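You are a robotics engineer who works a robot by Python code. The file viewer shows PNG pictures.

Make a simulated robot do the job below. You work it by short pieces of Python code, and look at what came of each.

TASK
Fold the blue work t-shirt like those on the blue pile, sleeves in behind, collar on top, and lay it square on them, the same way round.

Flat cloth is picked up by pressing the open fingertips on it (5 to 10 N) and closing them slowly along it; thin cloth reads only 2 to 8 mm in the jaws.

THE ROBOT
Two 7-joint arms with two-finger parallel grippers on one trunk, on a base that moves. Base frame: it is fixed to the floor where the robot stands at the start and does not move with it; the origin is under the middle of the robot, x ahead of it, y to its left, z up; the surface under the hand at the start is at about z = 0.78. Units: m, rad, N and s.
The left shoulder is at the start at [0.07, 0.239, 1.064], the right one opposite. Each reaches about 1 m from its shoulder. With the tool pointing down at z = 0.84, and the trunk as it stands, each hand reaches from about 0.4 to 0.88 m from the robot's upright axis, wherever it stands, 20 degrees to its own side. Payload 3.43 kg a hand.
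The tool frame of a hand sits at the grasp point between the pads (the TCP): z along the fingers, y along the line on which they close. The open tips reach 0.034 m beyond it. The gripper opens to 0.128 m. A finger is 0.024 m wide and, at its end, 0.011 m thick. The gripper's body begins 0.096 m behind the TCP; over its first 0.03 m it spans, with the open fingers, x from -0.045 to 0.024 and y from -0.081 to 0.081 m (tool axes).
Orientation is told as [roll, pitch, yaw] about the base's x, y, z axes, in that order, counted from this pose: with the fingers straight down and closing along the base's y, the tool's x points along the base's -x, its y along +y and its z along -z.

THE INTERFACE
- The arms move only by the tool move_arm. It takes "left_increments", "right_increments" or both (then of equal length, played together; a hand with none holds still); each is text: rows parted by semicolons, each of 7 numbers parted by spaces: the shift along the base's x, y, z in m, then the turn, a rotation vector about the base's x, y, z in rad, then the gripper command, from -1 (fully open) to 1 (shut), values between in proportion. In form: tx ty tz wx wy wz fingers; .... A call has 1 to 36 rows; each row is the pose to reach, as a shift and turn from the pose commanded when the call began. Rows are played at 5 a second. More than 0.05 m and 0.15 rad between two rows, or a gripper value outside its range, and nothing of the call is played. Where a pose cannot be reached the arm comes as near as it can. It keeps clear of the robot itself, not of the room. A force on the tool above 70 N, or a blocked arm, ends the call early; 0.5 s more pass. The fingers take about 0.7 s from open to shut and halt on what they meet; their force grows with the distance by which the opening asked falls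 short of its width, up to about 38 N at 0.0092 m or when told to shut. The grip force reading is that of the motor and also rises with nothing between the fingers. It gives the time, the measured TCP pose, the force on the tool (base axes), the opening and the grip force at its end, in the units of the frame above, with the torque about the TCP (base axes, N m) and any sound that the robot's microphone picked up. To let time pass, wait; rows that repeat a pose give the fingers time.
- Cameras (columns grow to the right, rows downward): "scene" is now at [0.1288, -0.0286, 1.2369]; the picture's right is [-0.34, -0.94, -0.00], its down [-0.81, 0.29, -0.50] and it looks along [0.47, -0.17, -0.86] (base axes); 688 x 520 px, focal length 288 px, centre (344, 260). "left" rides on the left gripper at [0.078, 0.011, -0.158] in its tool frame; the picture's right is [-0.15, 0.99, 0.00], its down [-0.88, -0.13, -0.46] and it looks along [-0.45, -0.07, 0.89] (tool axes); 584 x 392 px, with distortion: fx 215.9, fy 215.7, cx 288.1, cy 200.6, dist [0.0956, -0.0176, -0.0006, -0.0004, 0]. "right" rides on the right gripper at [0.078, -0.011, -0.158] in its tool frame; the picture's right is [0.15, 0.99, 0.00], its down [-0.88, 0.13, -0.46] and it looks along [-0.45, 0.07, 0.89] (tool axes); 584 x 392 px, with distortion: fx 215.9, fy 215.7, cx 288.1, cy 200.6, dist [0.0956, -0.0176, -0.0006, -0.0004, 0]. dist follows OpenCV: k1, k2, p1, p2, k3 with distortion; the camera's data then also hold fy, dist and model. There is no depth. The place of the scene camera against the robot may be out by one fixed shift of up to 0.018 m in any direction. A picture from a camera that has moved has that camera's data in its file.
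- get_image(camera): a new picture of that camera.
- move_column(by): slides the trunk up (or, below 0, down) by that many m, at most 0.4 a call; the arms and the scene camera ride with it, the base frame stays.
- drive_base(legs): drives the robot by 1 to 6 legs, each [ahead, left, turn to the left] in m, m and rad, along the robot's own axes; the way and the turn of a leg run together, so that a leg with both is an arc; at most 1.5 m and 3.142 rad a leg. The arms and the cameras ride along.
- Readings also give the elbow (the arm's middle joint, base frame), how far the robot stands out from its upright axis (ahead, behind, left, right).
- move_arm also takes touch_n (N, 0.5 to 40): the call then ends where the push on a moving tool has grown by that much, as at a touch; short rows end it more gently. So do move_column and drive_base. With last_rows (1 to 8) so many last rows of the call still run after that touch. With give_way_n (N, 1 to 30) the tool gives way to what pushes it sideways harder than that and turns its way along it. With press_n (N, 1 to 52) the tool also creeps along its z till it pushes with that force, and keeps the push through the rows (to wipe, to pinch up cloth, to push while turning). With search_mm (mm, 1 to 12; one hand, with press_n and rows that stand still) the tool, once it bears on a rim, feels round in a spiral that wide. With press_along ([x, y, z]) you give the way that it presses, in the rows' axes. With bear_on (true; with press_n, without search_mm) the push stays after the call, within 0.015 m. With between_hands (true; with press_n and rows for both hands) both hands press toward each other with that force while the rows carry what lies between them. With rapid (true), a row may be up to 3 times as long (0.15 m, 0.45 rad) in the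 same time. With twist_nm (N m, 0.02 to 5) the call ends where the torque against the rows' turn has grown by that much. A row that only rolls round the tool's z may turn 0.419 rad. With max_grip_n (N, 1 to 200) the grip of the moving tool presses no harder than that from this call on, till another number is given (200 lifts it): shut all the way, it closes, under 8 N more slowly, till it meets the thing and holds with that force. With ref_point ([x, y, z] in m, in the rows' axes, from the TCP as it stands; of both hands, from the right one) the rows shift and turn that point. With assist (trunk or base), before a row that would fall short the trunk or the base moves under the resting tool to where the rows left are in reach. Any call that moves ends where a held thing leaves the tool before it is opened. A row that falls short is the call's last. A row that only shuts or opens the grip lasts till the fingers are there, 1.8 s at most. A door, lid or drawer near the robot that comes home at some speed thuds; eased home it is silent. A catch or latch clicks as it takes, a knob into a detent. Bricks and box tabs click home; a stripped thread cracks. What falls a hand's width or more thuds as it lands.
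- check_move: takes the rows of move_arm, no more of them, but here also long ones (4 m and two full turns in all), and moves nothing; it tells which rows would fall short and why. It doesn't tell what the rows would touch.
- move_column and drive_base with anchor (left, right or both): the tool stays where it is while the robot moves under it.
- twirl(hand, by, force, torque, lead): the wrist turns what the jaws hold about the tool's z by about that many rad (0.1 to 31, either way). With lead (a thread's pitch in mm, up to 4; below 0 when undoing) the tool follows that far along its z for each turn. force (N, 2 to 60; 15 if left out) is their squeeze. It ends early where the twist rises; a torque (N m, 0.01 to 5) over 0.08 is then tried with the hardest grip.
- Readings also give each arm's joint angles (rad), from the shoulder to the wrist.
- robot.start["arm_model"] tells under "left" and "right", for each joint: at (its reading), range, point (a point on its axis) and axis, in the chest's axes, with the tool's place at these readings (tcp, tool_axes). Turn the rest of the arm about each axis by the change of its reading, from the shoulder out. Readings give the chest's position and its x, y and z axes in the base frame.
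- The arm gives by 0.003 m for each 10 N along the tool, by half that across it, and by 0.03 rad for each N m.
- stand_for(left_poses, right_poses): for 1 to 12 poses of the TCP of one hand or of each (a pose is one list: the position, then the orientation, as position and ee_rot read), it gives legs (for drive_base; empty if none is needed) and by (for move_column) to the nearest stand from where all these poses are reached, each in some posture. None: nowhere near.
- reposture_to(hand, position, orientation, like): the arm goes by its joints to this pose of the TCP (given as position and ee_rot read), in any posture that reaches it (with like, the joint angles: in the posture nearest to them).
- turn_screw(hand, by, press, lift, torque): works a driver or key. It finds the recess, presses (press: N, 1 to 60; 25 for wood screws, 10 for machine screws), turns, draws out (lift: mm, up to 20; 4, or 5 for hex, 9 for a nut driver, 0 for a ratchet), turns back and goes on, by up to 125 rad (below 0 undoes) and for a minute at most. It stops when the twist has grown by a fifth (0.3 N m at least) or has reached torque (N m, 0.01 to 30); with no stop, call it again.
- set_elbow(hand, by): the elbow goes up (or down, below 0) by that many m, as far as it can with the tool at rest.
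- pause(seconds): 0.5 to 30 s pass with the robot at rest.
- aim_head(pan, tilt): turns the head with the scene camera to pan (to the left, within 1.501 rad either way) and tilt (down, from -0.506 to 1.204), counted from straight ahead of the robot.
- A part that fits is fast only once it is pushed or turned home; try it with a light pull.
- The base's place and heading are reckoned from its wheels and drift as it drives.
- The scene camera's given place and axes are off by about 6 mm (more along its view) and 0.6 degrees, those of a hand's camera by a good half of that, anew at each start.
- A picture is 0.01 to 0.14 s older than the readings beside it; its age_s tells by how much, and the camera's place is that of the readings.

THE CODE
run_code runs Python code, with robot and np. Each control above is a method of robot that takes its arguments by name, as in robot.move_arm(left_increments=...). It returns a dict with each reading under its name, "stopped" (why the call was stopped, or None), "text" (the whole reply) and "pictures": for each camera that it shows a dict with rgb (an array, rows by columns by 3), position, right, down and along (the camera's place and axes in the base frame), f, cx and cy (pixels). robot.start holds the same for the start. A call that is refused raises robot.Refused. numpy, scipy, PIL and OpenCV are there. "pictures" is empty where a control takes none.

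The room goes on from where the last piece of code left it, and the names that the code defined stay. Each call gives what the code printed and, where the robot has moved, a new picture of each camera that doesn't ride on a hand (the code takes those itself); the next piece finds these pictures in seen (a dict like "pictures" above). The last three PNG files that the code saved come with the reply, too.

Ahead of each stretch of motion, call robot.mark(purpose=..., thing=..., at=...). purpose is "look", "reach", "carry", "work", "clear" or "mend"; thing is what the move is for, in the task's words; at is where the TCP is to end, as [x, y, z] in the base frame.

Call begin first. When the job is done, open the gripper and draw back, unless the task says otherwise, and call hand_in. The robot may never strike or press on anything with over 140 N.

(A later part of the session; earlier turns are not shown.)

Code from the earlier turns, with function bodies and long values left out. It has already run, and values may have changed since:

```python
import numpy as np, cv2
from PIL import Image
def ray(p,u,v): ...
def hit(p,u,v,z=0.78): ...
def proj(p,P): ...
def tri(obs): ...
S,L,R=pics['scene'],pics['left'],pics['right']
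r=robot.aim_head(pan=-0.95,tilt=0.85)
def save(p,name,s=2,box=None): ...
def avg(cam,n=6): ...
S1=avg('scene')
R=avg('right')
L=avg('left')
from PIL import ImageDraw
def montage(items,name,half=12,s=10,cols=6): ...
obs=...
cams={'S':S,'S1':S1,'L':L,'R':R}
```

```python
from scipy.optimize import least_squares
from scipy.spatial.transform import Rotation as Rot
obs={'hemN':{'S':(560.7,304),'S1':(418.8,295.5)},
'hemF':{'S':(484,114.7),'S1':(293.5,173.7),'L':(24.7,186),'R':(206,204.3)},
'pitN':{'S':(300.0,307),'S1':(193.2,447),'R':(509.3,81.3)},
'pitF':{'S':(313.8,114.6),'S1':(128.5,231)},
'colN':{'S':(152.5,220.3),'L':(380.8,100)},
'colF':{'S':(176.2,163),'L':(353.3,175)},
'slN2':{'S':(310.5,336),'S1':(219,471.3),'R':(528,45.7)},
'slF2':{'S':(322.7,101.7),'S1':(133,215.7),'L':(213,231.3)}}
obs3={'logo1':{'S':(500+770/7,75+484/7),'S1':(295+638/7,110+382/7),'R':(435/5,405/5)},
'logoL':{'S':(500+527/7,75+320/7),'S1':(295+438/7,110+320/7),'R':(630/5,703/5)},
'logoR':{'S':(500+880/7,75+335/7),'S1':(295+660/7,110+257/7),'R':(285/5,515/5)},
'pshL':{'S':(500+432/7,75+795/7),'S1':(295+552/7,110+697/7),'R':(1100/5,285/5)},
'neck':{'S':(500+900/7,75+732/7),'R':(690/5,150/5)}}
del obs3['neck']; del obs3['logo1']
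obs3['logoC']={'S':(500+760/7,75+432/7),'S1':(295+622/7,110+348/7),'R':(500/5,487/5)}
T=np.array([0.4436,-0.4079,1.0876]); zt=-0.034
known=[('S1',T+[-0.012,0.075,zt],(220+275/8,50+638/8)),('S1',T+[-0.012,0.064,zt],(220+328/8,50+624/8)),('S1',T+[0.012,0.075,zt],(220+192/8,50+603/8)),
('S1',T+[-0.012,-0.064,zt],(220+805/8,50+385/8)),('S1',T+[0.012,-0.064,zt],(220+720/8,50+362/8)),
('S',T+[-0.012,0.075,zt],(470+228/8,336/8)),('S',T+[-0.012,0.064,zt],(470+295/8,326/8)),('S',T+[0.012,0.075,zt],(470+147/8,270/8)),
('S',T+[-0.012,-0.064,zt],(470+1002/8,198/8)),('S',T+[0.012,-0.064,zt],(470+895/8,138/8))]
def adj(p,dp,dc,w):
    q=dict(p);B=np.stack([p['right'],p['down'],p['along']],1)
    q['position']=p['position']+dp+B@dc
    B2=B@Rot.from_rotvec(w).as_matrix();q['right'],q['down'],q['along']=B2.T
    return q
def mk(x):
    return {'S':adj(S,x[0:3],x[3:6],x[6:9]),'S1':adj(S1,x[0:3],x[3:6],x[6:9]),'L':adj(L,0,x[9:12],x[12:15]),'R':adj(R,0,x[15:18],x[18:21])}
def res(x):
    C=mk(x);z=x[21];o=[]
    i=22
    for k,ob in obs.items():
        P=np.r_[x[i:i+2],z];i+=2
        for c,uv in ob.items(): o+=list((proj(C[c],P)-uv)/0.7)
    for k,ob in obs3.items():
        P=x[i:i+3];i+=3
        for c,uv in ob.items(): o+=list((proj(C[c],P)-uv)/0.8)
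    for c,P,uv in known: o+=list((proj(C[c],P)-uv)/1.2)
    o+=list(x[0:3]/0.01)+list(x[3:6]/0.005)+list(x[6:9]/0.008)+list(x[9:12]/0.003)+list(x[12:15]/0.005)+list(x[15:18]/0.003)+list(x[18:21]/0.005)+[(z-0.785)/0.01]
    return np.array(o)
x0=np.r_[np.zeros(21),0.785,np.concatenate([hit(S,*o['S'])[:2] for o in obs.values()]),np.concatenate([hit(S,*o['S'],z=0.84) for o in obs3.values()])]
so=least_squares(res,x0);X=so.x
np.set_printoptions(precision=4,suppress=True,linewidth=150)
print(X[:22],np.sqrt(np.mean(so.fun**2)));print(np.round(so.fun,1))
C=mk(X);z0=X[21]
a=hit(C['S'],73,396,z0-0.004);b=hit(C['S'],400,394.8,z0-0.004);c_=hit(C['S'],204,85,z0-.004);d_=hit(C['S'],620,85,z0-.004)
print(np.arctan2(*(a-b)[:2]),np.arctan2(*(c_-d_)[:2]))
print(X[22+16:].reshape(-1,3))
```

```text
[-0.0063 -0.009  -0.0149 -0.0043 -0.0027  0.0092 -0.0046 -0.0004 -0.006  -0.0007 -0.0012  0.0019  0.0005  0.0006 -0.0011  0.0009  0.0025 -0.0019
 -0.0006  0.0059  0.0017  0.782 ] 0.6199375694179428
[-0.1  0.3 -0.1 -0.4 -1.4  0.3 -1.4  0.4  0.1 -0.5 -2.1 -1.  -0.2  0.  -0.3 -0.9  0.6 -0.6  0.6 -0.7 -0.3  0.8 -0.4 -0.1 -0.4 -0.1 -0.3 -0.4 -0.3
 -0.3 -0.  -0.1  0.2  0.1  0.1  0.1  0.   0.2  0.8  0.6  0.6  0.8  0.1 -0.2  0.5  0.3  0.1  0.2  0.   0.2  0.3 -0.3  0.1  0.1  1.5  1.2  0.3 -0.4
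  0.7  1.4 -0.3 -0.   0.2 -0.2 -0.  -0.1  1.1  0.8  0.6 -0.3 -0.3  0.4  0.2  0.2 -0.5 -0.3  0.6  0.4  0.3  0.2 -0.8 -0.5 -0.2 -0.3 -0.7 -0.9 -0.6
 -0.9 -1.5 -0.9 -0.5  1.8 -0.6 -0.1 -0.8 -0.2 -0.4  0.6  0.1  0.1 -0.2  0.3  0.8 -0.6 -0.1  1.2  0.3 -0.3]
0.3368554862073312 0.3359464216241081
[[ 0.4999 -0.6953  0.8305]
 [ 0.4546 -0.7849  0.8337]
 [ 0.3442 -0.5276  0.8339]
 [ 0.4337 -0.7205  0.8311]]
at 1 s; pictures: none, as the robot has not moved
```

```python
TH=-0.3365
U=np.array([np.cos(TH),np.sin(TH),0]);V=np.array([-np.sin(TH),np.cos(TH),0]);Z=np.array([0,0,1.])
RT=np.stack([U,V,Z],1)   # table -> base
def tb(P): return np.asarray(P)@RT
def bs(P): return np.asarray(P)@RT.T
def top(p,z,name=None,ur=(0.1,1.05),vr=(-0.85,0.5),k=1000,grid=0.05,marks=()):
    us=np.arange(ur[1],ur[0],-1/k);vs=np.arange(vr[1],vr[0],-1/k)
    uu,vv=np.meshgrid(us,vs,indexing='ij')
    P=bs(np.stack([uu,vv,np.full_like(uu,z)],-1))
    m=np.nan_to_num(proj(p,P),nan=-100).astype(np.float32)-0.5
    im=cv2.remap(p['rgb'],m[...,0],m[...,1],cv2.INTER_CUBIC)
    if name is None: return im
    I=Image.fromarray(im);d=ImageDraw.Draw(I,'RGBA')
    if grid:
        for u in np.arange(np.ceil(ur[0]/grid)*grid,ur[1],grid):
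            y=(ur[1]-u)*k;d.line((0,y,I.width,y),fill=(255,255,255,50));d.text((2,y-10),f'{u:.2f}',fill=(255,255,0))
        for v in np.arange(np.ceil(vr[0]/grid)*grid,vr[1],grid):
            x=(vr[1]-v)*k;d.line((x,0,x,I.height),fill=(255,255,255,50));d.text((x+2,2),f'{v:.2f}',fill=(255,255,0))
    for u,v in marks:
        x=(vr[1]-v)*k;y=(ur[1]-u)*k;d.ellipse((x-3,y-3,x+3,y+3),fill=(255,0,0))
    I.save(name)
top(C['S'],z0,'a.png')
top(C['S1'],0.832,'b.png',ur=(0.4,1.0),vr=(-0.85,-0.25),k=1800)
top(C['R'],0.832,'c.png',ur=(0.4,1.0),vr=(-0.85,-0.25),k=1800)
for n,(u,v) in dict(tNL=(146,792),tFL=(408,170),tFR=(1242,171),hemN=(1121.4,608),hemF=(968,229.4),pitN=(600,614),pitF=(627.6,229),colN=(305,440.6),colF=(352.4,326),shN=(328,572),shF=(440,248),slN1=(415,798),slN2=(621,672),slF1=(549,169),slF2=(645.4,203.4)).items():
    print(n,np.round(tb(hit(C['S'],u/2,v/2,z0)),3))
for n,(u,v) in dict(FL=(122,258),FR=(685,108),shL=(552,697),shR=(1198,447),cL=(797,727),cR=(1135,588)).items():
    print('pile',n,np.round(tb(hit(C['S1'],295+u/7,110+v/7,0.832)),3))
```

```text
tNL [0.171 0.378 0.782]
tFL [0.925 0.379 0.782]
tFR [ 0.923 -0.738  0.782]
hemN [ 0.302 -0.34   0.782]
hemF [ 0.796 -0.338  0.782]
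pitN [0.299 0.077 0.782]
pitF [0.797 0.08  0.782]
colN [0.472 0.368 0.782]
colF [0.626 0.368 0.782]
shN [0.336 0.304 0.782]
shF [0.76  0.301 0.782]
slN1 [0.167 0.193 0.782]
slN2 [0.252 0.058 0.782]
slF1 [0.927 0.191 0.782]
slF2 [0.85  0.059 0.782]
pile FL [ 0.81  -0.414  0.832]
pile FR [ 0.784 -0.687  0.832]
pile shL [ 0.5   -0.385  0.832]
pile shR [ 0.479 -0.662  0.832]
pile cL [ 0.447 -0.438  0.832]
pile cR [ 0.435 -0.578  0.832]
at 1 s; pictures: a.png, b.png, c.png
```

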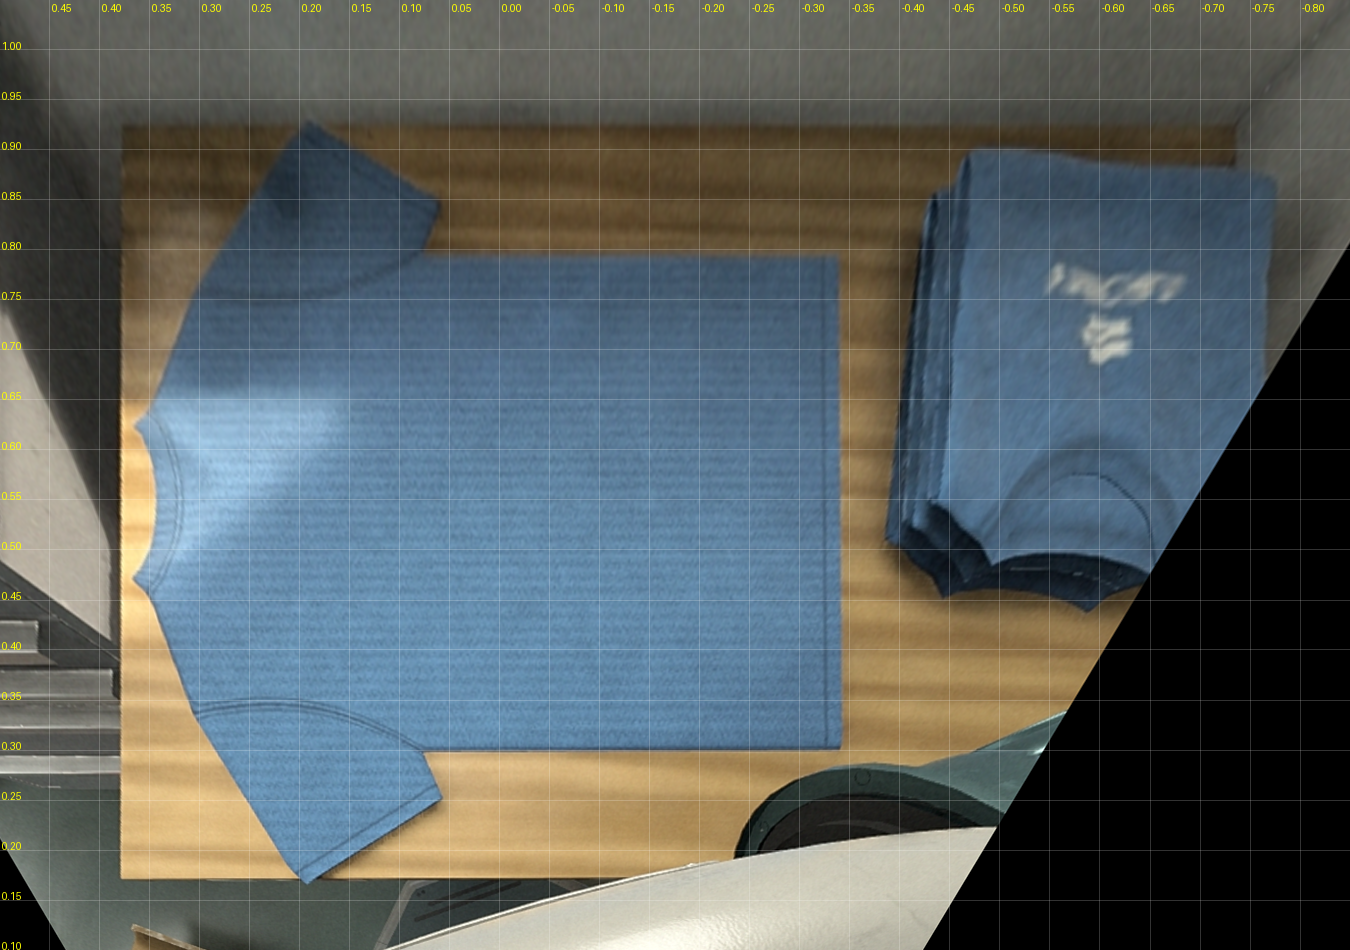

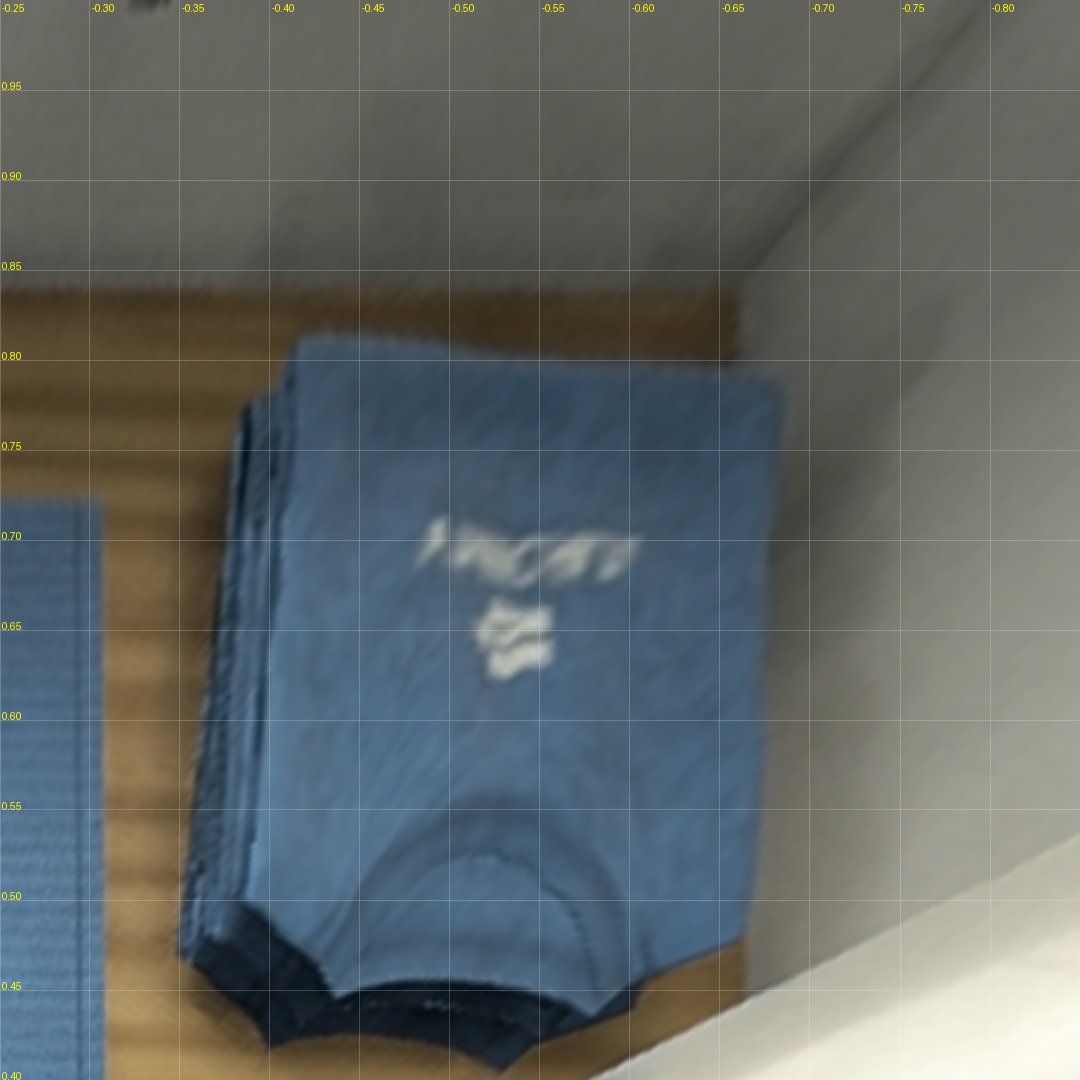

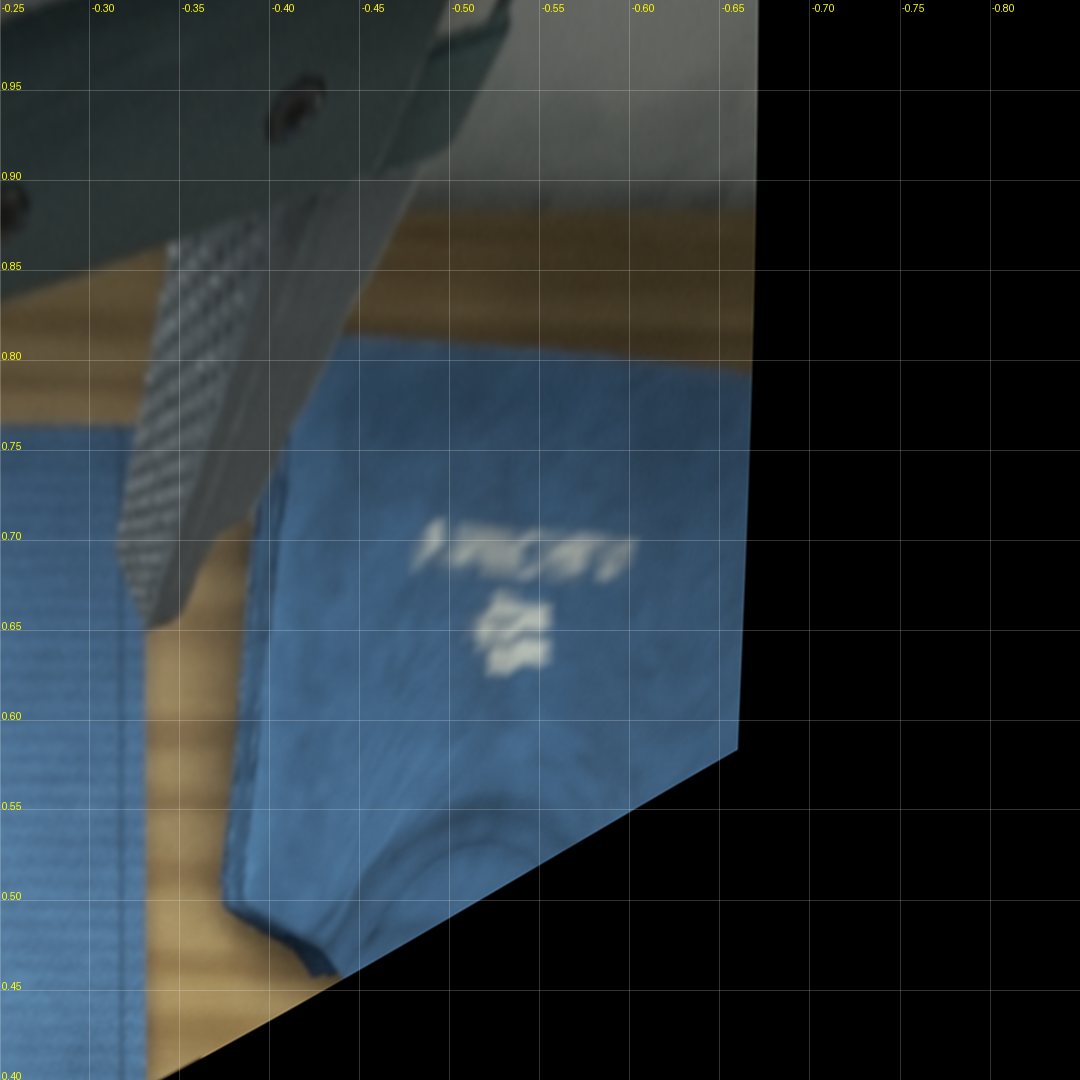

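```python
def hitu(p,u,v,uu):
    d=tb(ray(p,u,v));o=tb(p['position']);return o+d*(uu-o[0])/d[0]
for uw in (0.93,0.95):
    b=hitu(C['S1'],220+432/8,50+8/8,uw);print('sill back',b,'front',tb(hit(C['S1'],220+490/8,50+42/8,b[2])))
    f=tb(hit(C['S1'],220+490/8,50+42/8,b[2]));print(' bottom',hitu(C['S1'],220+497/8,50+142/8,f[0]))
for n,o in dict(handle=[(C['S'],205/2,326/2),(C['L'],835/2,267/2)],mount=[(C['S'],152/2,302/2),(C['L'],880/2,310/2)],spot=[(C['S'],184/2,193/2),(C['L'],918/2,298/2)],corner=[(C['S'],20/2,297/2),(C['L'],1052/2,218/2)],bag=[(C['S'],130/2,873/2),(C['L'],985/2,36/2)]).items():
    P,e=tri(o);print(n,tb(P),e)
for z in (0.2,0.3):
    print('base',z,[np.round(hit(C['S'],u/2,v/2,z),3) for u,v in [(560,795),(498,920)]],'bag',[np.round(tb(hit(C['S'],u/2,v/2,z)),3) for u,v in [(130,873),(330,975)]])
def Rtool(yaw,tilt=np.zeros(3)):
    # table-frame yaw, then tilt rotvec (table axes); returns base-frame rotation from the reference pose
    return Rot.from_rotvec(bs(np.asarray(tilt,float)))*Rot.from_euler('z',TH+yaw)
def pose(u,v,z,yaw,tilt=np.zeros(3)): return list(bs([u,v,z]))+list(Rtool(yaw,tilt).as_euler('xyz'))
for nm,lp,rp in [('near',[pose(.21,.17,.815,-np.pi/2),pose(.41,.17,1.0,-np.pi/2),pose(.62,.17,.82,-np.pi/2)],[pose(.33,-.31,.815,np.pi/2),pose(.5,-.31,.82,np.pi/2)]),
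 ('near2',[pose(.21,.17,.815,np.pi/2),pose(.41,.17,1.0,np.pi/2),pose(.62,.17,.82,np.pi/2)],[pose(.33,-.31,.815,-np.pi/2),pose(.5,-.31,.82,-np.pi/2)]),
 ('far',[pose(.88,.18,.815,0,[0,-.5,0]),pose(.48,.18,.82,0,[0,-.5,0])],[pose(.77,-.31,.815,np.pi/2),pose(.6,-.31,.82,np.pi/2)])]:
    r=robot.stand_for(left_poses=lp,right_poses=rp);print(nm,r['text'])
```

```text
sill back [ 0.93   -0.3937  1.033 ] front [ 0.8881 -0.3924  1.033 ]
 bottom [ 0.8881 -0.3903  1.0077]
sill back [ 0.95   -0.4024  1.0279] front [ 0.907  -0.401   1.0279]
 bottom [ 0.907  -0.3988  1.002 ]
handle [0.5113 0.4057 0.8838] [array([-0.7, -0. ]), array([-0.7,  0.1])]
mount [0.5369 0.457  0.8867] [array([0.2, 0. ]), array([ 0.2, -0. ])]
spot [0.5171 0.3658 0.9988] [array([-21.7,  -6.1]), array([-24.8,   1.2])]
corner [0.462  0.467  0.9543] [array([-7.2, -1.4]), array([-8.1,  1.3])]
bag [0.1055 0.961  0.0622] [array([-0.9,  0.4]), array([-0.8,  0.3])]
base 0.2 [array([0.271, 0.128, 0.2  ]), array([0.14 , 0.251, 0.2  ])] bag [array([0.11 , 0.845, 0.2  ]), array([-0.013,  0.508,  0.2  ])]
base 0.3 [array([0.257, 0.112, 0.3  ]), array([0.139, 0.223, 0.3  ])] bag [array([0.112, 0.763, 0.3  ]), array([0.002, 0.459, 0.3  ])]
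near legs: [[0.075, -0.075, 0.0]]
by: 0.3
near2 legs: [[0.075, -0.075, 0.0]]
by: 0.3
far legs: [[0.15, 0.0, 0.0], [0.0, 0.0, -0.262]]
by: 0.2
at 1 s; pictures: scene
```

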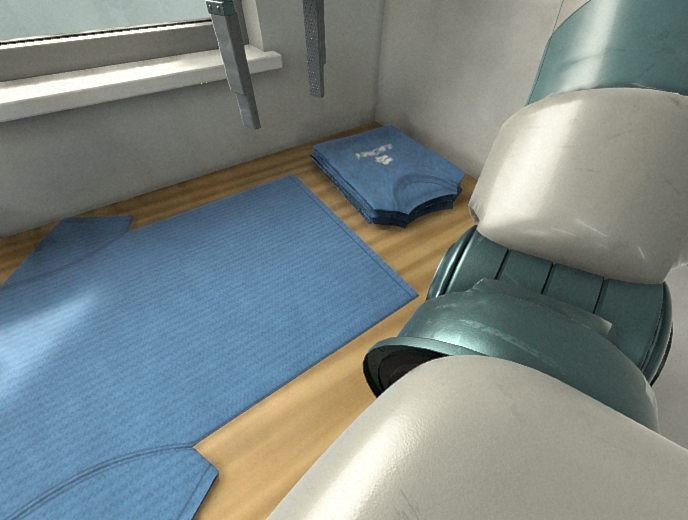

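```python
AM=robot.start['arm_model']
def fk(hand,q):
    m=AM[hand];Rm=np.eye(3);t=np.zeros(3);pts=[];axs=[]
    for i in range(7):
        p=np.array(m['point'][i]);a=np.array(m['axis'][i]);a=a/np.linalg.norm(a)
        pts.append(Rm@p+t);axs.append(Rm@a)
        Ri=Rot.from_rotvec(a*(q[i]-m['at'][i])).as_matrix()
        t=t+Rm@(p-Ri@p);Rm=Rm@Ri
    return Rm@np.array(m['tcp'])+t, Rm@np.array(m['tool_axes']).T, np.array(pts), np.array(axs)
R0=np.diag([-1.,1,-1])
st=robot.get_image(camera='scene'); print(st.keys())
state=dict(robot.start)
def RotT(yaw,tilt=(0,0,0)): return Rot.from_rotvec(np.asarray(tilt,float))*Rot.from_euler('z',yaw)   # table frame
def emu(P,Rt,stand):
    ub,vb,th,h=stand
    Rb=Rot.from_euler('z',th)
    p=Rb.inv().apply(np.array(P)-[ub,vb,h]);r=Rb.inv()*Rt
    x,y,hd=state['robot x, y, heading'];Rc=Rot.from_euler('z',hd)
    return Rc.apply(p)+[x,y,state['chest position'][2]-1.0635],Rc*r
def rowsfor(hand,poses):
    p0=np.array(state[hand+'_position']);r0=Rot.from_euler('xyz',state[hand+'_ee_rot'])
    return '; '.join(' '.join(f'{x:.4f}' for x in [*(p-p0),*(r*r0.inv()).as_rotvec(),0]) for p,r in poses)
def chk(stand,Lp=None,Rp=None):
    kw={}
    if Lp: kw['left_increments']=rowsfor('left',[emu(P,r,stand) for P,r in Lp])
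    if Rp: kw['right_increments']=rowsfor('right',[emu(P,r,stand) for P,r in Rp])
    try: return robot.check_move(**kw)
    except robot.Refused as e: return {'text':'REF '+str(e)}
h2=np.pi/2
for stand in [(0,0,0,0.3),(-0.1,0,0,0.2),(-0.2,0,0,0.1)]:
  for yl,yr in [(-h2,h2),(h2,-h2)]:
    Lp=[((.21,.17,.9),RotT(yl)),((.21,.17,.815),RotT(yl)),((.41,.17,1.0),RotT(yl,(0,.3,0))),((.62,.17,.82),RotT(yl,(0,.7,0)))]
    Rp=[((.33,-.31,.9),RotT(yr)),((.33,-.31,.815),RotT(yr)),((.41,-.31,.9),RotT(yr,(0,.3,0))),((.5,-.31,.82),RotT(yr,(0,.7,0)))]
    r=chk(stand,Lp,Rp);print(stand,yl,r['text']);print()
print(r.keys())
```

```text
dict_keys(['stopped', 'text', 'taken', 'pictures'])
(0, 0, 0, 0.3) -1.5707963267948966 left hand would fall short: row 1, 2, 3, 4 (row 1: joint 4 at its end (1 is at the shoulder); short by 0.233 m and 0.559 rad; the last pose is in reach with the trunk moved by -0.1 m; with assist the robot looks for a place from which the rows are in reach)
right hand would fall short: row 1, 2, 3, 4 (row 1: joint 1, 2 at its end (1 is at the shoulder); short by 0.049 m and 0.14 rad; another posture of the arm reaches the last pose; with assist the robot looks for a place from which the rows are in reach)

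(0, 0, 0, 0.3) 1.5707963267948966 left hand would fall short: row 1, 2, 3, 4 (row 1: joint 4 at its end (1 is at the shoulder); short by 0.233 m and 0.559 rad; the last pose is in reach with the trunk moved by -0.1 m; with assist the robot looks for a place from which the rows are in reach)
right hand would fall short: row 1, 2, 3, 4 (row 1: joint 1, 7 at its end (1 is at the shoulder); short by 0.072 m and 0.209 rad; another posture of the arm reaches the last pose; with assist the robot looks for a place from which the rows are in reach)

(-0.1, 0, 0, 0.2) -1.5707963267948966 left hand would fall short: row 1, 2, 3, 4 (row 1: joint 4 at its end (1 is at the shoulder); short by 0.083 m and 0.244 rad; no clear posture reaches the last pose from here; it does with the base 0.1 m ahead and 0.0 to the left and the trunk moved by -0.3; with assist the robot looks for a place from which the rows are in reach)
right hand would fall short: row 2, 3, 4 (row 2: joint 1, 2 at its end (1 is at the shoulder); short by 0.028 m and 0.0 rad; another posture of the arm reaches the last pose; with assist the robot looks for a place from which the rows are in reach)

(-0.1, 0, 0, 0.2) 1.5707963267948966 left hand would fall short: row 1, 2, 4 (row 1: joint 4 at its end (1 is at the shoulder); short by 0.083 m and 0.244 rad; no clear posture reaches the last pose from here; it does with the base 0.1 m ahead and 0.0 to the left and the trunk moved by -0.3; with assist the robot looks for a place from which the rows are in reach)
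right hand would fall short: row 2, 3, 4 (row 2: joint 1, 7 at its end (1 is at the shoulder); short by 0.054 m and 0.0 rad; another posture of the arm reaches the last pose; with assist the robot looks for a place from which the rows are in reach)

(-0.2, 0, 0, 0.1) -1.5707963267948966 left hand would fall short: row 3, 4 (row 3: joint 3, 7 at its end (1 is at the shoulder); short by 0.245 m and 0.297 rad; no clear posture reaches the last pose from here; it does with the base 0.2 m ahead and 0.0 to the left and the trunk moved by -0.15; with assist the robot looks for a place from which the rows are in reach)
right hand would fall short: row 4 (row 4: joint 1, 2 at its end (1 is at the shoulder); short by 0.121 m and 0.436 rad; no clear posture reaches the last pose from here; it does with the base 0.1 m ahead and 0.0 to the left; it does with the tool turned by [0.0, -0.524, 0.0] rad about the base axes; with assist the robot looks for a place from which the rows are in reach)

(-0.2, 0, 0, 0.1) 1.5707963267948966 left hand would fall short: row 4 (row 4: the arm is stretched; short by 0.136 m and 0.227 rad; no clear posture reaches the last pose from here; it does with the base 0.2 m ahead and 0.0 to the left and the trunk moved by -0.15; with assist the robot looks for a place from which the rows are in reach)
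right hand would fall short: row 4 (row 4: joint 1, 2 at its end (1 is at the shoulder); short by 0.122 m and 0.436 rad; no clear posture reaches the last pose from here; it does with the base 0.1 m ahead and 0.0 to the left; it does with the tool turned by [0.0, -0.524, 0.0] rad about the base axes; with assist the robot looks for a place from which the rows are in reach)

dict_keys(['stopped', 'text', 'left hand would fall short', 'right hand would fall short', 'pictures'])
at 1 s; pictures: scene
```

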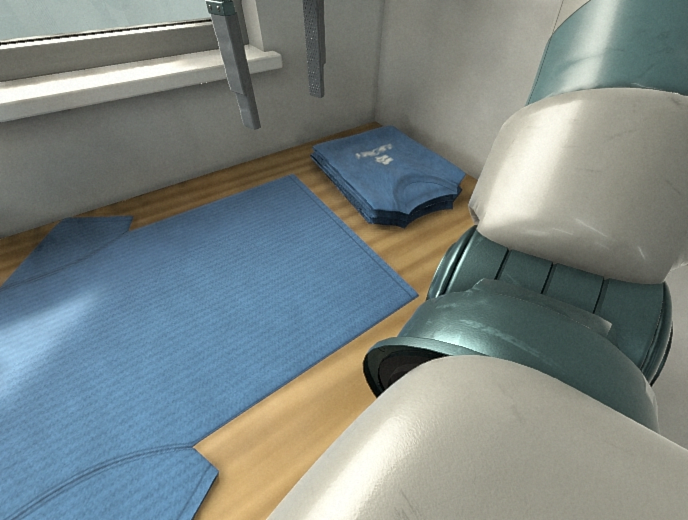

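```python
def rotm(a,t):
    K=np.array([[0,-a[2],a[1]],[a[2],0,-a[0]],[-a[1],a[0],0]]);return np.eye(3)+np.sin(t)*K+(1-np.cos(t))*K@K
MM={h:dict(p=np.array(AM[h]['point']),a=np.array([np.array(a)/np.linalg.norm(a) for a in AM[h]['axis']]),at=np.array(AM[h]['at']),rg=np.array(AM[h]['range']),tcp=np.array(AM[h]['tcp']),ax=np.array(AM[h]['tool_axes']).T) for h in AM}
def fk(hand,q):
    m=MM[hand];Rm=np.eye(3);t=np.zeros(3);pts=np.zeros((7,3));axs=np.zeros((7,3))
    for i in range(7):
        p=m['p'][i];a=m['a'][i];pts[i]=Rm@p+t;axs[i]=Rm@a
        Ri=rotm(a,q[i]-m['at'][i]);t=t+Rm@(p-Ri@p);Rm=Rm@Ri
    return Rm@m['tcp']+t,Rm@m['ax'],pts,axs
def ik(hand,P,Rm,q0,it=60,null=0.0,qref=None):
    m=MM[hand];q=np.array(q0,float);lo,hi=m['rg'].T
    for k in range(it):
        p,Rc,pts,axs=fk(hand,q)
        e=np.r_[P-p,0.3*Rot.from_matrix(Rm@Rc.T).as_rotvec()]
        if np.linalg.norm(e)<3e-4 and (null==0 or k>8): return q,0
        J=np.r_[np.cross(axs,p-pts).T,0.3*axs.T]
        Jp=J.T@np.linalg.inv(J@J.T+2e-4*np.eye(6));dq=Jp@e
        if null and k<8:
            g=-((q-(lo+hi)/2)/((hi-lo)/2))**5
            dq+=null*(np.eye(7)-Jp@J)@g
        dq*=min(1,0.4/max(1e-9,np.abs(dq).max()));q=np.clip(q+dq,lo,hi)
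    return q,np.linalg.norm(e)
def chest(P,Rt,stand):
    ub,vb,th,h=stand;Rb=Rot.from_euler('z',th)
    return Rb.inv().apply(np.array(P)-[ub,vb,1.0635+h]),(Rb.inv()*Rt).as_matrix()@R0
def fam(hand,P,Rt,stand,n=40,seed=0):
    rng=np.random.default_rng(seed);lo,hi=MM[hand]['rg'].T;p,Rm=chest(P,Rt,stand);out=[]
    for i in range(n):
        q,e=ik(hand,p,Rm,rng.uniform(lo,hi))
        if e==0:
            el=fk(hand,q)[2][3];ub,vb,th,h=stand
            out.append((q,Rot.from_euler('z',th).apply(el)+[ub,vb,1.0635+h],np.min(np.minimum(q-lo,hi-q))))
    return out
for h in MM:
    p,Rc,pts,axs=fk(h,np.array([0,0,0,0.,0,0,0]));print(h,p,'\n',Rc,'\n',pts,'\n',axs)
np.set_printoptions(precision=2)
for hand,P,Rt in [('left',(.21,.17,.815),RotT(-h2)),('left',(.62,.17,.815),RotT(-h2)),('right',(.33,-.31,.815),RotT(h2)),('right',(.5,-.31,.815),RotT(h2))]:
    for stand in [(-0.15,0,0,0.0),(-0.15,0,0,0.2),(0,0,0,0.35)]:
        f=fam(hand,P,Rt,stand);print(hand,P,stand,len(f))
        for q,el,mg in sorted(f,key=lambda a:-a[2])[:5]: print('   ',q,el,round(mg,2))
```

```text
left [ 0.0697  0.2395 -1.0007] 
 [[-1.      0.0001  0.0035]
 [ 0.0001  1.     -0.0017]
 [-0.0035 -0.0017 -1.    ]] 
 [[ 0.0663  0.1648  0.0004]
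 [ 0.0662  0.241   0.0003]
 [ 0.0667  0.2408 -0.1282]
 [ 0.1003  0.2404 -0.428 ]
 [ 0.068   0.2402 -0.5359]
 [ 0.0689  0.2399 -0.7647]
 [ 0.0691  0.2398 -0.8197]] 
 [[ 0.     -1.      0.0015]
 [ 1.     -0.0001  0.0034]
 [-0.0034  0.0016  1.    ]
 [ 0.0001 -1.      0.0016]
 [-0.0035  0.0016  1.    ]
 [ 0.     -1.      0.0017]
 [-0.0035  0.0017  1.    ]]
right [ 0.0698 -0.2395 -1.0001] 
 [[-1.     -0.0002  0.0036]
 [-0.0002  1.     -0.0014]
 [-0.0036 -0.0014 -1.    ]] 
 [[ 0.0663 -0.1617  0.0008]
 [ 0.0663 -0.2379  0.0009]
 [ 0.0668 -0.2381 -0.1277]
 [ 0.1004 -0.2386 -0.4274]
 [ 0.0681 -0.2387 -0.5352]
 [ 0.0689 -0.2391 -0.7641]
 [ 0.0691 -0.2392 -0.8191]] 
 [[ 0.     -1.      0.0015]
 [-1.     -0.     -0.0035]
 [ 0.0035 -0.0014 -1.    ]
 [ 0.0001 -1.      0.0014]
 [ 0.0035 -0.0014 -1.    ]
 [ 0.0002 -1.      0.0014]
 [ 0.0036 -0.0014 -1.    ]]
left (0.21, 0.17, 0.815) (-0.15, 0, 0, 0.0) 0
left (0.21, 0.17, 0.815) (-0.15, 0, 0, 0.2) 11
    [ 0.64  0.7  -1.2   2.34  0.87 -1.81 -0.16] [0.13 0.49 0.99] 0.18
    [ 1.67  0.41 -2.52  2.34 -2.23  0.89 -2.6 ] [0.32 0.4  1.28] 0.04
    [ 0.39  0.59 -0.89  2.34 -2.38  2.01  2.78] [0.08 0.46 0.93] 0.0
    [ 0.39  0.59 -0.89  2.34  0.76 -2.01 -0.36] [0.08 0.46 0.93] 0.0
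    [ 1.7   0.38 -2.57  2.34  0.89 -0.84  0.59] [0.32 0.38 1.29] 0.0
left (0.21, 0.17, 0.815) (0, 0, 0, 0.35) 11
    [ 0.36  0.74 -1.55  2.25  0.37 -1.53 -0.04] [0.19 0.5  1.1 ] 0.26
    [ 0.27  0.73 -1.44  2.25  0.36 -1.55 -0.11] [0.16 0.5  1.09] 0.26
    [-0.48  0.15 -0.35  2.25 -0.04 -1.75 -1.2 ] [-0.1   0.29  1.02] 0.26
    [-0.56 -0.31  0.01  2.25 -0.26 -1.66 -1.77] [-0.12  0.11  1.05] 0.09
    [ 1.07  0.44 -2.49  2.25 -2.73  1.2  -2.41] [0.4 0.4 1.2] 0.08
left (0.62, 0.17, 0.815) (-0.15, 0, 0, 0.0) 6
    [ 1.3   0.25 -0.95  0.98 -2.11  1.86  2.14] [0.33 0.32 0.97] 0.15
    [ 1.24  0.2  -0.77  0.98 -2.29  1.93  2.08] [0.33 0.3  0.95] 0.07
    [ 1.9   0.14 -2.55  0.98  2.46 -1.11 -1.13] [0.33 0.28 1.18] 0.01
    [ 1.22 -0.39  0.69  0.98  2.29  1.94  1.27] [0.31 0.1  0.95] 0.01
    [ 1.2   0.14 -0.59  0.98  0.67 -2.   -1.14] [0.32 0.28 0.93] 0.01
left (0.62, 0.17, 0.815) (-0.15, 0, 0, 0.2) 11
    [ 1.11  0.18 -1.01  0.73 -2.21  1.52  2.01] [0.31 0.29 1.09] 0.49
    [ 0.99  0.05 -0.47  0.73  0.41 -1.65 -1.3 ] [0.29 0.25 1.05] 0.35
    [ 1.01  0.09 -0.63  0.73 -2.57  1.62  1.9 ] [0.29 0.26 1.06] 0.29
    [ 0.95 -0.14  0.13  0.73 -0.19 -1.68 -1.55] [0.28 0.18 1.05] 0.26
    [ 1.49  0.14 -2.33  0.73  2.15 -1.03 -1.11] [0.34 0.28 1.21] 0.23
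left (0.62, 0.17, 0.815) (0, 0, 0, 0.35) 10
    [ 0.77  0.38 -1.14  1.22  0.86 -1.39 -0.83] [0.36 0.37 1.13] 0.61
    [ 0.73  0.36 -1.05  1.22 -2.34  1.43  2.28] [0.35 0.37 1.12] 0.52
    [ 0.66  0.31 -0.88  1.22  0.68 -1.51 -0.94] [0.34 0.35 1.1 ] 0.5
    [ 0.54  0.18 -0.55  1.22  0.41 -1.62 -1.13] [0.31 0.3  1.06] 0.39
    [ 0.63  0.3  -0.83  1.23 -2.5   1.53  2.17] [0.33 0.34 1.09] 0.36
right (0.33, -0.31, 0.815) (-0.15, 0, 0, 0.0) 15
    [-0.94  2.26  0.68  2.18 -1.44  1.05  2.66] [ 0.16 -0.55  1.22] 0.21
    [-0.82  2.39  0.47  2.18 -1.36  0.87  2.62] [ 0.17 -0.52  1.26] 0.18
    [-0.82  2.4   0.46  2.18 -1.36  0.86  2.61] [ 0.17 -0.52  1.27] 0.17
    [-1.02  2.21  0.79  2.18  1.67 -1.13 -0.47] [ 0.16 -0.57  1.19] 0.14
    [-1.05  2.19  0.85  2.18 -1.48  1.17  2.67] [ 0.16 -0.57  1.18] 0.1
right (0.33, -0.31, 0.815) (-0.15, 0, 0, 0.2) 10
    [ 0.52  0.84 -0.77  2.01  0.97 -1.74 -0.73] [ 0.09 -0.54  1.01] 0.27
    [ 0.48  0.81 -0.7   2.01 -2.2   1.78  2.38] [ 0.08 -0.53  1.  ] 0.23
    [ 0.45  0.79 -0.66  2.01  0.92 -1.8  -0.78] [ 0.08 -0.53  0.99] 0.2
    [ 0.37  0.7  -0.51  2.01 -2.3   1.9   2.28] [ 0.07 -0.5   0.96] 0.1
    [ 0.31  0.59 -0.37  2.01 -2.4   2.01  2.17] [ 0.06 -0.47  0.93] 0.0
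right (0.33, -0.31, 0.815) (0, 0, 0, 0.35) 20
    [ 0.5   1.01 -1.4   2.07  0.69 -1.21 -0.4 ] [ 0.19 -0.58  1.19] 0.45
    [ 0.36  0.99 -1.22  2.07  0.68 -1.27 -0.47] [ 0.17 -0.58  1.18] 0.45
    [ 0.08  0.89 -0.82  2.07 -2.51  1.42  2.47] [ 0.11 -0.56  1.13] 0.35
    [-0.22  0.48 -0.22  2.07  0.41 -1.71 -1.17] [ 0.01 -0.43  1.03] 0.3
    [-0.25  0.24  0.    2.07  0.24 -1.81 -1.46] [-0.   -0.34  1.  ] 0.2
right (0.5, -0.31, 0.815) (-0.15, 0, 0, 0.0) 14
    [ 2.04 -0.35  2.43  1.58 -2.12 -0.96 -2.43] [ 0.29 -0.11  1.23] 0.05
    [-1.1   2.51  0.73  1.58 -1.14  1.05  2.24] [ 0.25 -0.47  1.21] 0.05
    [-1.05  2.56  0.62  1.58 -1.05  0.98  2.2 ] [ 0.25 -0.46  1.22] 0.0
    [ 1.98 -0.4   2.31  1.58 -2.01 -1.05 -2.48] [ 0.29 -0.09  1.21] 0.0
    [ 1.08  0.66 -0.79  1.58 -1.98  2.01  2.25] [ 0.24 -0.48  0.92] 0.0
right (0.5, -0.31, 0.815) (-0.15, 0, 0, 0.2) 12
    [ 0.83  0.62 -0.87  1.42 -2.17  1.67  2.13] [ 0.2  -0.47  1.04] 0.34
    [ 0.77  0.56 -0.72  1.42 -2.28  1.74  2.07] [ 0.19 -0.45  1.01] 0.26
    [ 0.72  0.51 -0.6   1.42 -2.37  1.81  2.01] [ 0.19 -0.43  1.  ] 0.2
    [ 0.66  0.41 -0.41  1.42  0.6  -1.9  -1.24] [ 0.18 -0.4   0.97] 0.11
    [ 0.77 -0.31  0.72  1.42  2.44  1.85  0.93] [ 0.22 -0.13  0.98] 0.09
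right (0.5, -0.31, 0.815) (0, 0, 0, 0.35) 15
    [ 0.64  0.8  -1.21  1.65  0.92 -1.28 -0.74] [ 0.27 -0.53  1.17] 0.73
    [ 0.49  0.75 -0.96  1.65 -2.31  1.4   2.3 ] [ 0.24 -0.51  1.13] 0.56
    [ 0.39  0.69 -0.8   1.65  0.76 -1.48 -0.92] [ 0.22 -0.49  1.11] 0.53
    [ 0.32  0.63 -0.65  1.65 -2.45  1.55  2.14] [ 0.21 -0.47  1.08] 0.41
    [ 0.25  0.53 -0.47  1.65  0.58 -1.64 -1.12] [ 0.19 -0.44  1.06] 0.37
at 1 s; pictures: none, as the robot has not moved
```

```python
np.set_printoptions(precision=3)
ZT=0.780
def tipTCP(tip,Rt): return np.array(tip)+Rt.apply([0,0,0.034])
def arc(u0,uf,v,tilt1,yaw,n=8,zend=0.012,k=0.8,tilt0=0):
    out=[];r=uf-u0
    for s in np.linspace(0,1,n+1)[1:]:
        ph=np.pi*s;c,sn=np.cos(ph),np.sin(ph)
        rr=abs(r)*(k+(1-k)*abs(np.cos(2*ph))**1)
        Rt=RotT(yaw,(0,tilt0+(tilt1-tilt0)*s,0))
        out.append((tipTCP((uf-np.sign(r)*rr*c,v,ZT+rr*sn+zend*s),Rt),Rt))
    return out
for stand in [(0,0,0,0.3),(-0.03,0,0,0.3),(0,0,0,0.33)]:
  for yl,yr in [(h2,h2),(h2,-h2),(-h2,h2)]:
    Lp=[((.597,.006,1.1),RotT(0)),((.33,.17,.92),RotT(yl)),((.215,.18,.835),RotT(yl)),((.215,.18,.815),RotT(yl))]+arc(.24,.411,.18,.6,yl)
    Rp=[((.443,-.408,1.088),RotT(0)),((.38,-.32,.92),RotT(yr)),((.335,-.315,.835),RotT(yr)),((.335,-.315,.815),RotT(yr))]+arc(.358,.411,-.315,.7,yr)
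    r=chk(stand,Lp,Rp);print(stand,round(yl,1),round(yr,1),r['text']);print()
```

```text
(0, 0, 0, 0.3) 1.6 1.6 right hand would fall short: row 2, 3, 4, 5, 6, 7, 8, 9, 10, 11, 12 (row 2: joint 1, 2 at its end (1 is at the shoulder); short by 0.018 m and 0.122 rad; another posture of the arm reaches the last pose; with assist the robot looks for a place from which the rows are in reach)

(0, 0, 0, 0.3) 1.6 -1.6 right hand would fall short: row 2, 3, 4, 5, 6, 7, 8, 9, 10, 11, 12 (row 2: joint 1, 7 at its end (1 is at the shoulder); short by 0.029 m and 0.209 rad; another posture of the arm reaches the last pose; with assist the robot looks for a place from which the rows are in reach)

(0, 0, 0, 0.3) -1.6 1.6 left hand would fall short: row 8, 9, 10, 11, 12 (row 8: joint 3, 7 at its end (1 is at the shoulder); short by 0.069 m and 0.087 rad; another posture of the arm reaches the last pose; with assist the robot looks for a place from which the rows are in reach)
right hand would fall short: row 2, 3, 4, 5, 6, 7, 8, 9, 10, 11, 12 (row 2: joint 1, 2 at its end (1 is at the shoulder); short by 0.018 m and 0.122 rad; another posture of the arm reaches the last pose; with assist the robot looks for a place from which the rows are in reach)

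(-0.03, 0, 0, 0.3) 1.6 1.6 left hand would fall short: row 12 (row 12: the arm is stretched; short by 0.013 m and 0.017 rad; the last pose is in reach with the trunk moved by -0.05 m; with assist the robot looks for a place from which the rows are in reach)
right hand would fall short: row 2, 3, 4, 5, 6, 7, 8, 9, 10, 11, 12 (row 2: joint 1, 2 at its end (1 is at the shoulder); short by 0.017 m and 0.122 rad; another posture of the arm reaches the last pose; with assist the robot looks for a place from which the rows are in reach)

(-0.03, 0, 0, 0.3) 1.6 -1.6 left hand would fall short: row 12 (row 12: the arm is stretched; short by 0.013 m and 0.017 rad; the last pose is in reach with the trunk moved by -0.05 m; with assist the robot looks for a place from which the rows are in reach)
right hand would fall short: row 2, 3, 4, 5, 6, 7, 8, 9, 10, 11, 12 (row 2: joint 1, 7 at its end (1 is at the shoulder); short by 0.024 m and 0.175 rad; another posture of the arm reaches the last pose; with assist the robot looks for a place from which the rows are in reach)

(-0.03, 0, 0, 0.3) -1.6 1.6 left hand would fall short: row 7, 8, 9, 10, 11, 12 (row 7: joint 3, 7 at its end (1 is at the shoulder); short by 0.023 m and 0.035 rad; the last pose is in reach with the trunk moved by -0.05 m; with assist the robot looks for a place from which the rows are in reach)
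right hand would fall short: row 2, 3, 4, 5, 6, 7, 8, 9, 10, 11, 12 (row 2: joint 1, 2 at its end (1 is at the shoulder); short by 0.017 m and 0.122 rad; another posture of the arm reaches the last pose; with assist the robot looks for a place from which the rows are in reach)

(0, 0, 0, 0.33) 1.6 1.6 right hand would fall short: row 2, 3, 4, 5, 6, 7, 8, 9, 10, 11, 12 (row 2: joint 1, 2 at its end (1 is at the shoulder); short by 0.046 m and 0.349 rad; another posture of the arm reaches the last pose; with assist the robot looks for a place from which the rows are in reach)

(0, 0, 0, 0.33) 1.6 -1.6 right hand would fall short: row 2, 3, 4, 5, 6, 7, 8, 9, 10, 11, 12 (row 2: joint 1, 2, 7 at its end (1 is at the shoulder); short by 0.048 m and 0.367 rad; another posture of the arm reaches the last pose; with assist the robot looks for a place from which the rows are in reach)

(0, 0, 0, 0.33) -1.6 1.6 left hand would fall short: row 8, 9, 10, 11, 12 (row 8: joint 3, 7 at its end (1 is at the shoulder); short by 0.066 m and 0.07 rad; another posture of the arm reaches the last pose; with assist the robot looks for a place from which the rows are in reach)
right hand would fall short: row 2, 3, 4, 5, 6, 7, 8, 9, 10, 11, 12 (row 2: joint 1, 2 at its end (1 is at the shoulder); short by 0.046 m and 0.349 rad; another posture of the arm reaches the last pose; with assist the robot looks for a place from which the rows are in reach)
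at 1 s; pictures: scene
```

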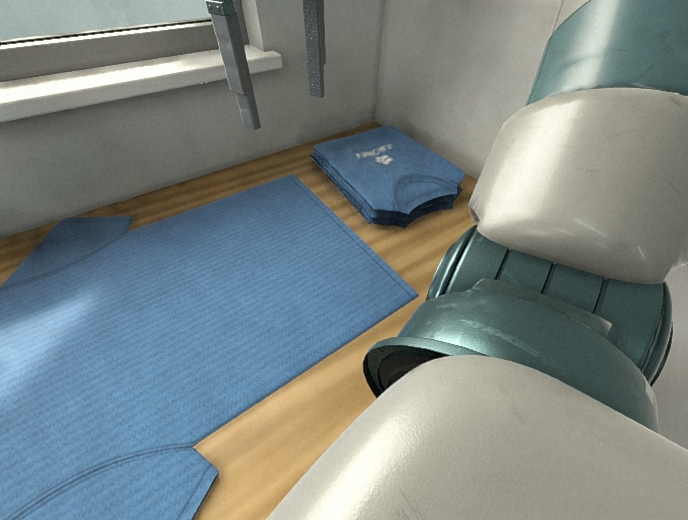

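```python
robot.mark(purpose="look",thing="room above the blue pile",at=[0.4439,-0.4078,1.0875])
r=robot.aim_head(pan=-0.85,tilt=0.05);state.update(r)
S2=robot.get_image(camera='scene')['pictures']['scene']
```

```text
at 3 s; pictures: scene
```

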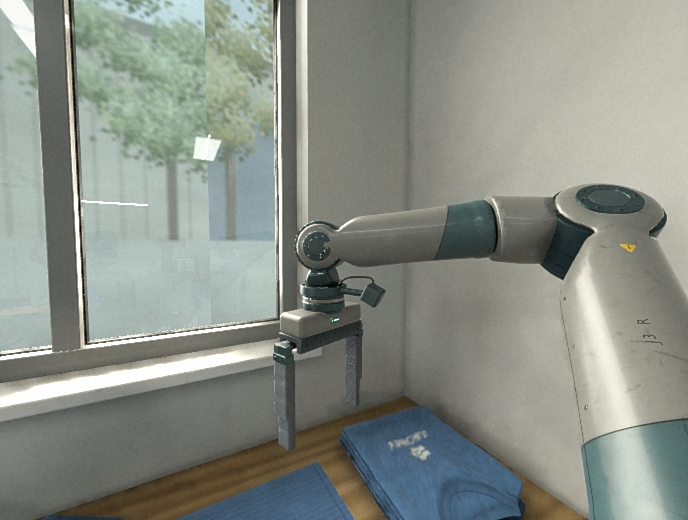

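```python
qR=np.array(state['right_joint angles'])
Pt=(.37,-.32,.95);
f=fam('right',Pt,RotT(h2),(0,0,0,0.3),n=60)
for q,el,mg in sorted(f,key=lambda a:-a[2])[:12]: print(q,el,round(mg,2))
qg=[q for q,el,mg in sorted(f,key=lambda a:-a[2]) if q[5]<0 and q[1]<1.5][0]
print(qg)
for s in np.linspace(0,1,11):
    p,Rc,pts,axs=fk('right',qR+(qg-qR)*s)
    print(round(s,1),tb(p+[0,0,1.3635]),tb(pts[3]+[0,0,1.3635]),tb(pts[5]+[0,0,1.3635]),Rc[:,2])
```

```text
[ 0.737  1.15  -1.209  2.36  -2.084  1.508  2.736] [ 0.212 -0.617  1.223] 0.15
[ 1.545  1.1   -2.198  2.361  1.072 -1.139 -0.196] [ 0.284 -0.608  1.341] 0.15
[ 1.7    1.033 -2.407  2.361  1.06  -1.032 -0.129] [ 0.306 -0.595  1.373] 0.15
[ 0.685  1.141 -1.144  2.361  1.055 -1.534 -0.419] [ 0.207 -0.615  1.215] 0.15
[ 1.247  1.161 -1.825  2.361 -2.066  1.289  2.859] [ 0.253 -0.618  1.294] 0.14
[ 0.226  0.919 -0.512  2.36  -2.176  1.866  2.514] [ 0.156 -0.569  1.106] 0.14
[ 0.214  0.906 -0.492  2.36  -2.182  1.88   2.503] [ 0.154 -0.566  1.101] 0.13
[ 0.192  0.88  -0.454  2.36  -2.195  1.91   2.48 ] [ 0.15  -0.559  1.092] 0.1
[ 0.185  0.87  -0.44   2.361  0.942 -1.921 -0.669] [ 0.149 -0.557  1.089] 0.09
[ 1.807 -0.33   2.566  2.361  2.152  0.791 -0.583] [ 0.472 -0.116  1.435] 0.0
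[-1.139  2.566  0.137  2.361  0.763 -0.531  0.403] [ 0.408 -0.467  1.488] 0.0
[ 0.135  0.787 -0.338  2.36  -2.244  2.007  2.401] [ 0.14  -0.534  1.062] 0.0
[ 1.545  1.1   -2.198  2.361  1.072 -1.139 -0.196]
0.0 [ 0.545 -0.238  1.392] [ 0.312 -0.482  1.643] [ 0.545 -0.237  1.628] [ 0.002 -0.002 -1.   ]
0.1 [ 0.548 -0.313  1.348] [ 0.282 -0.53   1.604] [ 0.543 -0.316  1.584] [ 0.026  0.006 -1.   ]
0.2 [ 0.541 -0.363  1.289] [ 0.263 -0.568  1.556] [ 0.537 -0.373  1.525] [ 0.029  0.033 -0.999]
0.3 [ 0.53  -0.385  1.221] [ 0.256 -0.593  1.501] [ 0.532 -0.403  1.456] [ 0.019  0.072 -0.997]
0.4 [ 0.519 -0.379  1.152] [ 0.263 -0.606  1.446] [ 0.528 -0.404  1.386] [ 0.002  0.114 -0.993]
0.5 [ 0.508 -0.35   1.089] [ 0.283 -0.607  1.396] [ 0.524 -0.381  1.323] [-0.019  0.147 -0.989]
0.6 [ 0.497 -0.307  1.038] [ 0.313 -0.596  1.355] [ 0.518 -0.341  1.271] [-0.037  0.164 -0.986]
0.7 [ 0.485 -0.261  1.001] [ 0.35  -0.576  1.327] [ 0.508 -0.292  1.233] [-0.049  0.157 -0.986]
0.8 [ 0.472 -0.219  0.975] [ 0.392 -0.548  1.315] [ 0.493 -0.244  1.208] [-0.049  0.127 -0.991]
0.9 [ 0.461 -0.191  0.958] [ 0.432 -0.516  1.32 ] [ 0.474 -0.205  1.193] [-0.033  0.074 -0.997]
1.0 [ 0.455 -0.18   0.95 ] [ 0.468 -0.48   1.341] [ 0.455 -0.18   1.186] [-0.  0. -1.]
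at 3 s; pictures: none, as the robot has not moved
```

```python
def brief(r):
    state.update({k:v for k,v in r.items() if k not in('pictures',)})
    print('t',r.get('time_s'),'stopped:',r.get('stopped'))
    for h in('left','right'):
        if h+'_position' in r:
            print(' ',h,'tb',tb(r[h+'_position']),'F',tb(r[h+'_force']).round(1),'w',r[h+'_gripper_width'],'gf',r[h+'_gripper_force'],'q',np.round(r[h+'_joint angles'],2),'el',tb(r[h+'_elbow']).round(2))
    known_={'stopped','text','pictures','time_s','chest axes','stands out','trunk travel left (down, up)','head pan, tilt'}
    print('  ',{k:v for k,v in r.items() if k not in known_ and not k.startswith(('left_','right_'))})
robot.mark(purpose="reach",thing="blue work t-shirt: near sleeve and hem corner",at=list(bs([.335,-.315,.815])))
robot.aim_head(pan=0.0,tilt=1.08)
brief(robot.move_column(by=0.3,anchor='left'))
x,y,hd=state['robot x, y, heading']
P=Rot.from_euler('z',hd).apply([.39,-.32,.93])+[x,y,0]
brief(robot.reposture_to(hand='right',position=list(P),orientation=[0,0,h2+hd],like=[0.95,1.17,-1.47,2.28,1.07,-1.4,-0.35]))
```

```text
t 9.6 stopped: None
  left tb [0.562 0.203 1.1  ] F [0.6 0.1 0. ] w 0.1279 gf 0.0 q [ 1.76  0.25 -1.92  1.64 -1.4   1.26 -1.8 ] el [0.36 0.46 1.43]
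  right tb [ 0.554 -0.239  1.387] F [ 0.1  0.3 -0.6] w 0.1279 gf 0.0 q [-0.14  2.27  0.38  1.97  2.28 -1.46  0.55] el [ 0.32 -0.48  1.64]
   {'robot x, y, heading': [0.0023, -0.0012, -0.002], 'chest position': [0.005, -0.0018, 1.3631]}
t 14.5 stopped: None
  left tb [0.562 0.203 1.101] F [0.2 0.5 0.1] w 0.1279 gf 0.1 q [ 1.76  0.25 -1.92  1.64 -1.4   1.26 -1.8 ] el [0.36 0.46 1.44]
  right tb [ 0.476 -0.175  0.93 ] F [-0.1  0.1 -0.3] w 0.1279 gf 0.0 q [ 0.91  1.14 -1.44  2.3   1.05 -1.4  -0.38] el [ 0.43 -0.5   1.24]
   {'robot x, y, heading': [0.0023, -0.0012, -0.002], 'chest position': [0.0051, -0.002, 1.3637]}
at 15 s; pictures: scene
```

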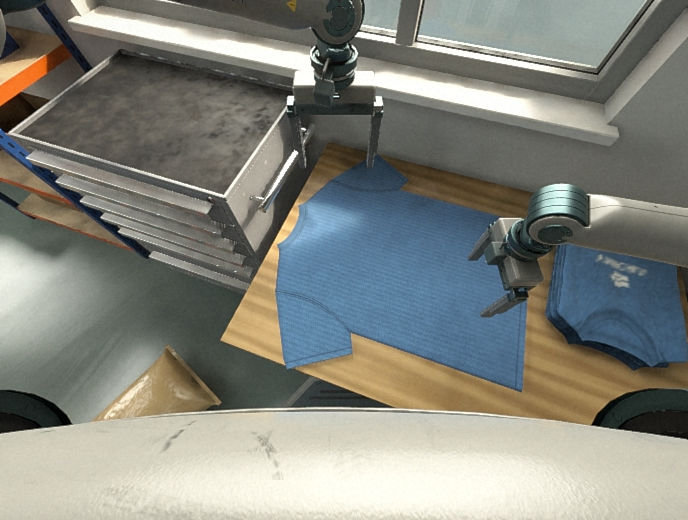

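```python
S3=avg('scene',3)
brief(robot.drive_base(legs=[[0,0,-0.3345]]))
def cal(p,cam='scene'):
    if cam=='scene':
        hd=state['robot x, y, heading'][2]
        return adj(p,Rot.from_euler('z',hd+0.002).apply(X[0:3]),X[3:6],X[6:9])
    return adj(p,0,X[9:12],X[12:15]) if cam=='left' else adj(p,0,X[15:18],X[18:21])
S4=avg('scene',4);R4=avg('right',3);L4=avg('left',3)
top(cal(S4),z0,'a.png')
top(cal(R4,'right'),z0,'b.png',ur=(0.15,0.6),vr=(-0.5,0.1),k=1600)
top(cal(L4,'left'),z0,'c.png',ur=(0.1,1.0),vr=(-0.45,0.45),k=1000)
```

```text
t 16.1 stopped: None
  left tb [0.598 0.014 1.1  ] F [0.3 0.6 0. ] w 0.1279 gf 0.1 q [ 1.76  0.25 -1.92  1.64 -1.4   1.26 -1.8 ] el [0.48 0.32 1.44]
  right tb [ 0.396 -0.316  0.93 ] F [-0.3 -0.  -0.2] w 0.1279 gf 0.0 q [ 0.91  1.14 -1.44  2.3   1.05 -1.4  -0.38] el [ 0.24 -0.61  1.24]
   {'robot x, y, heading': [0.0011, 0.0005, -0.327], 'chest position': [0.0051, -0.0026, 1.3637]}
at 16 s; pictures: scene, a.png, b.png, c.png
```

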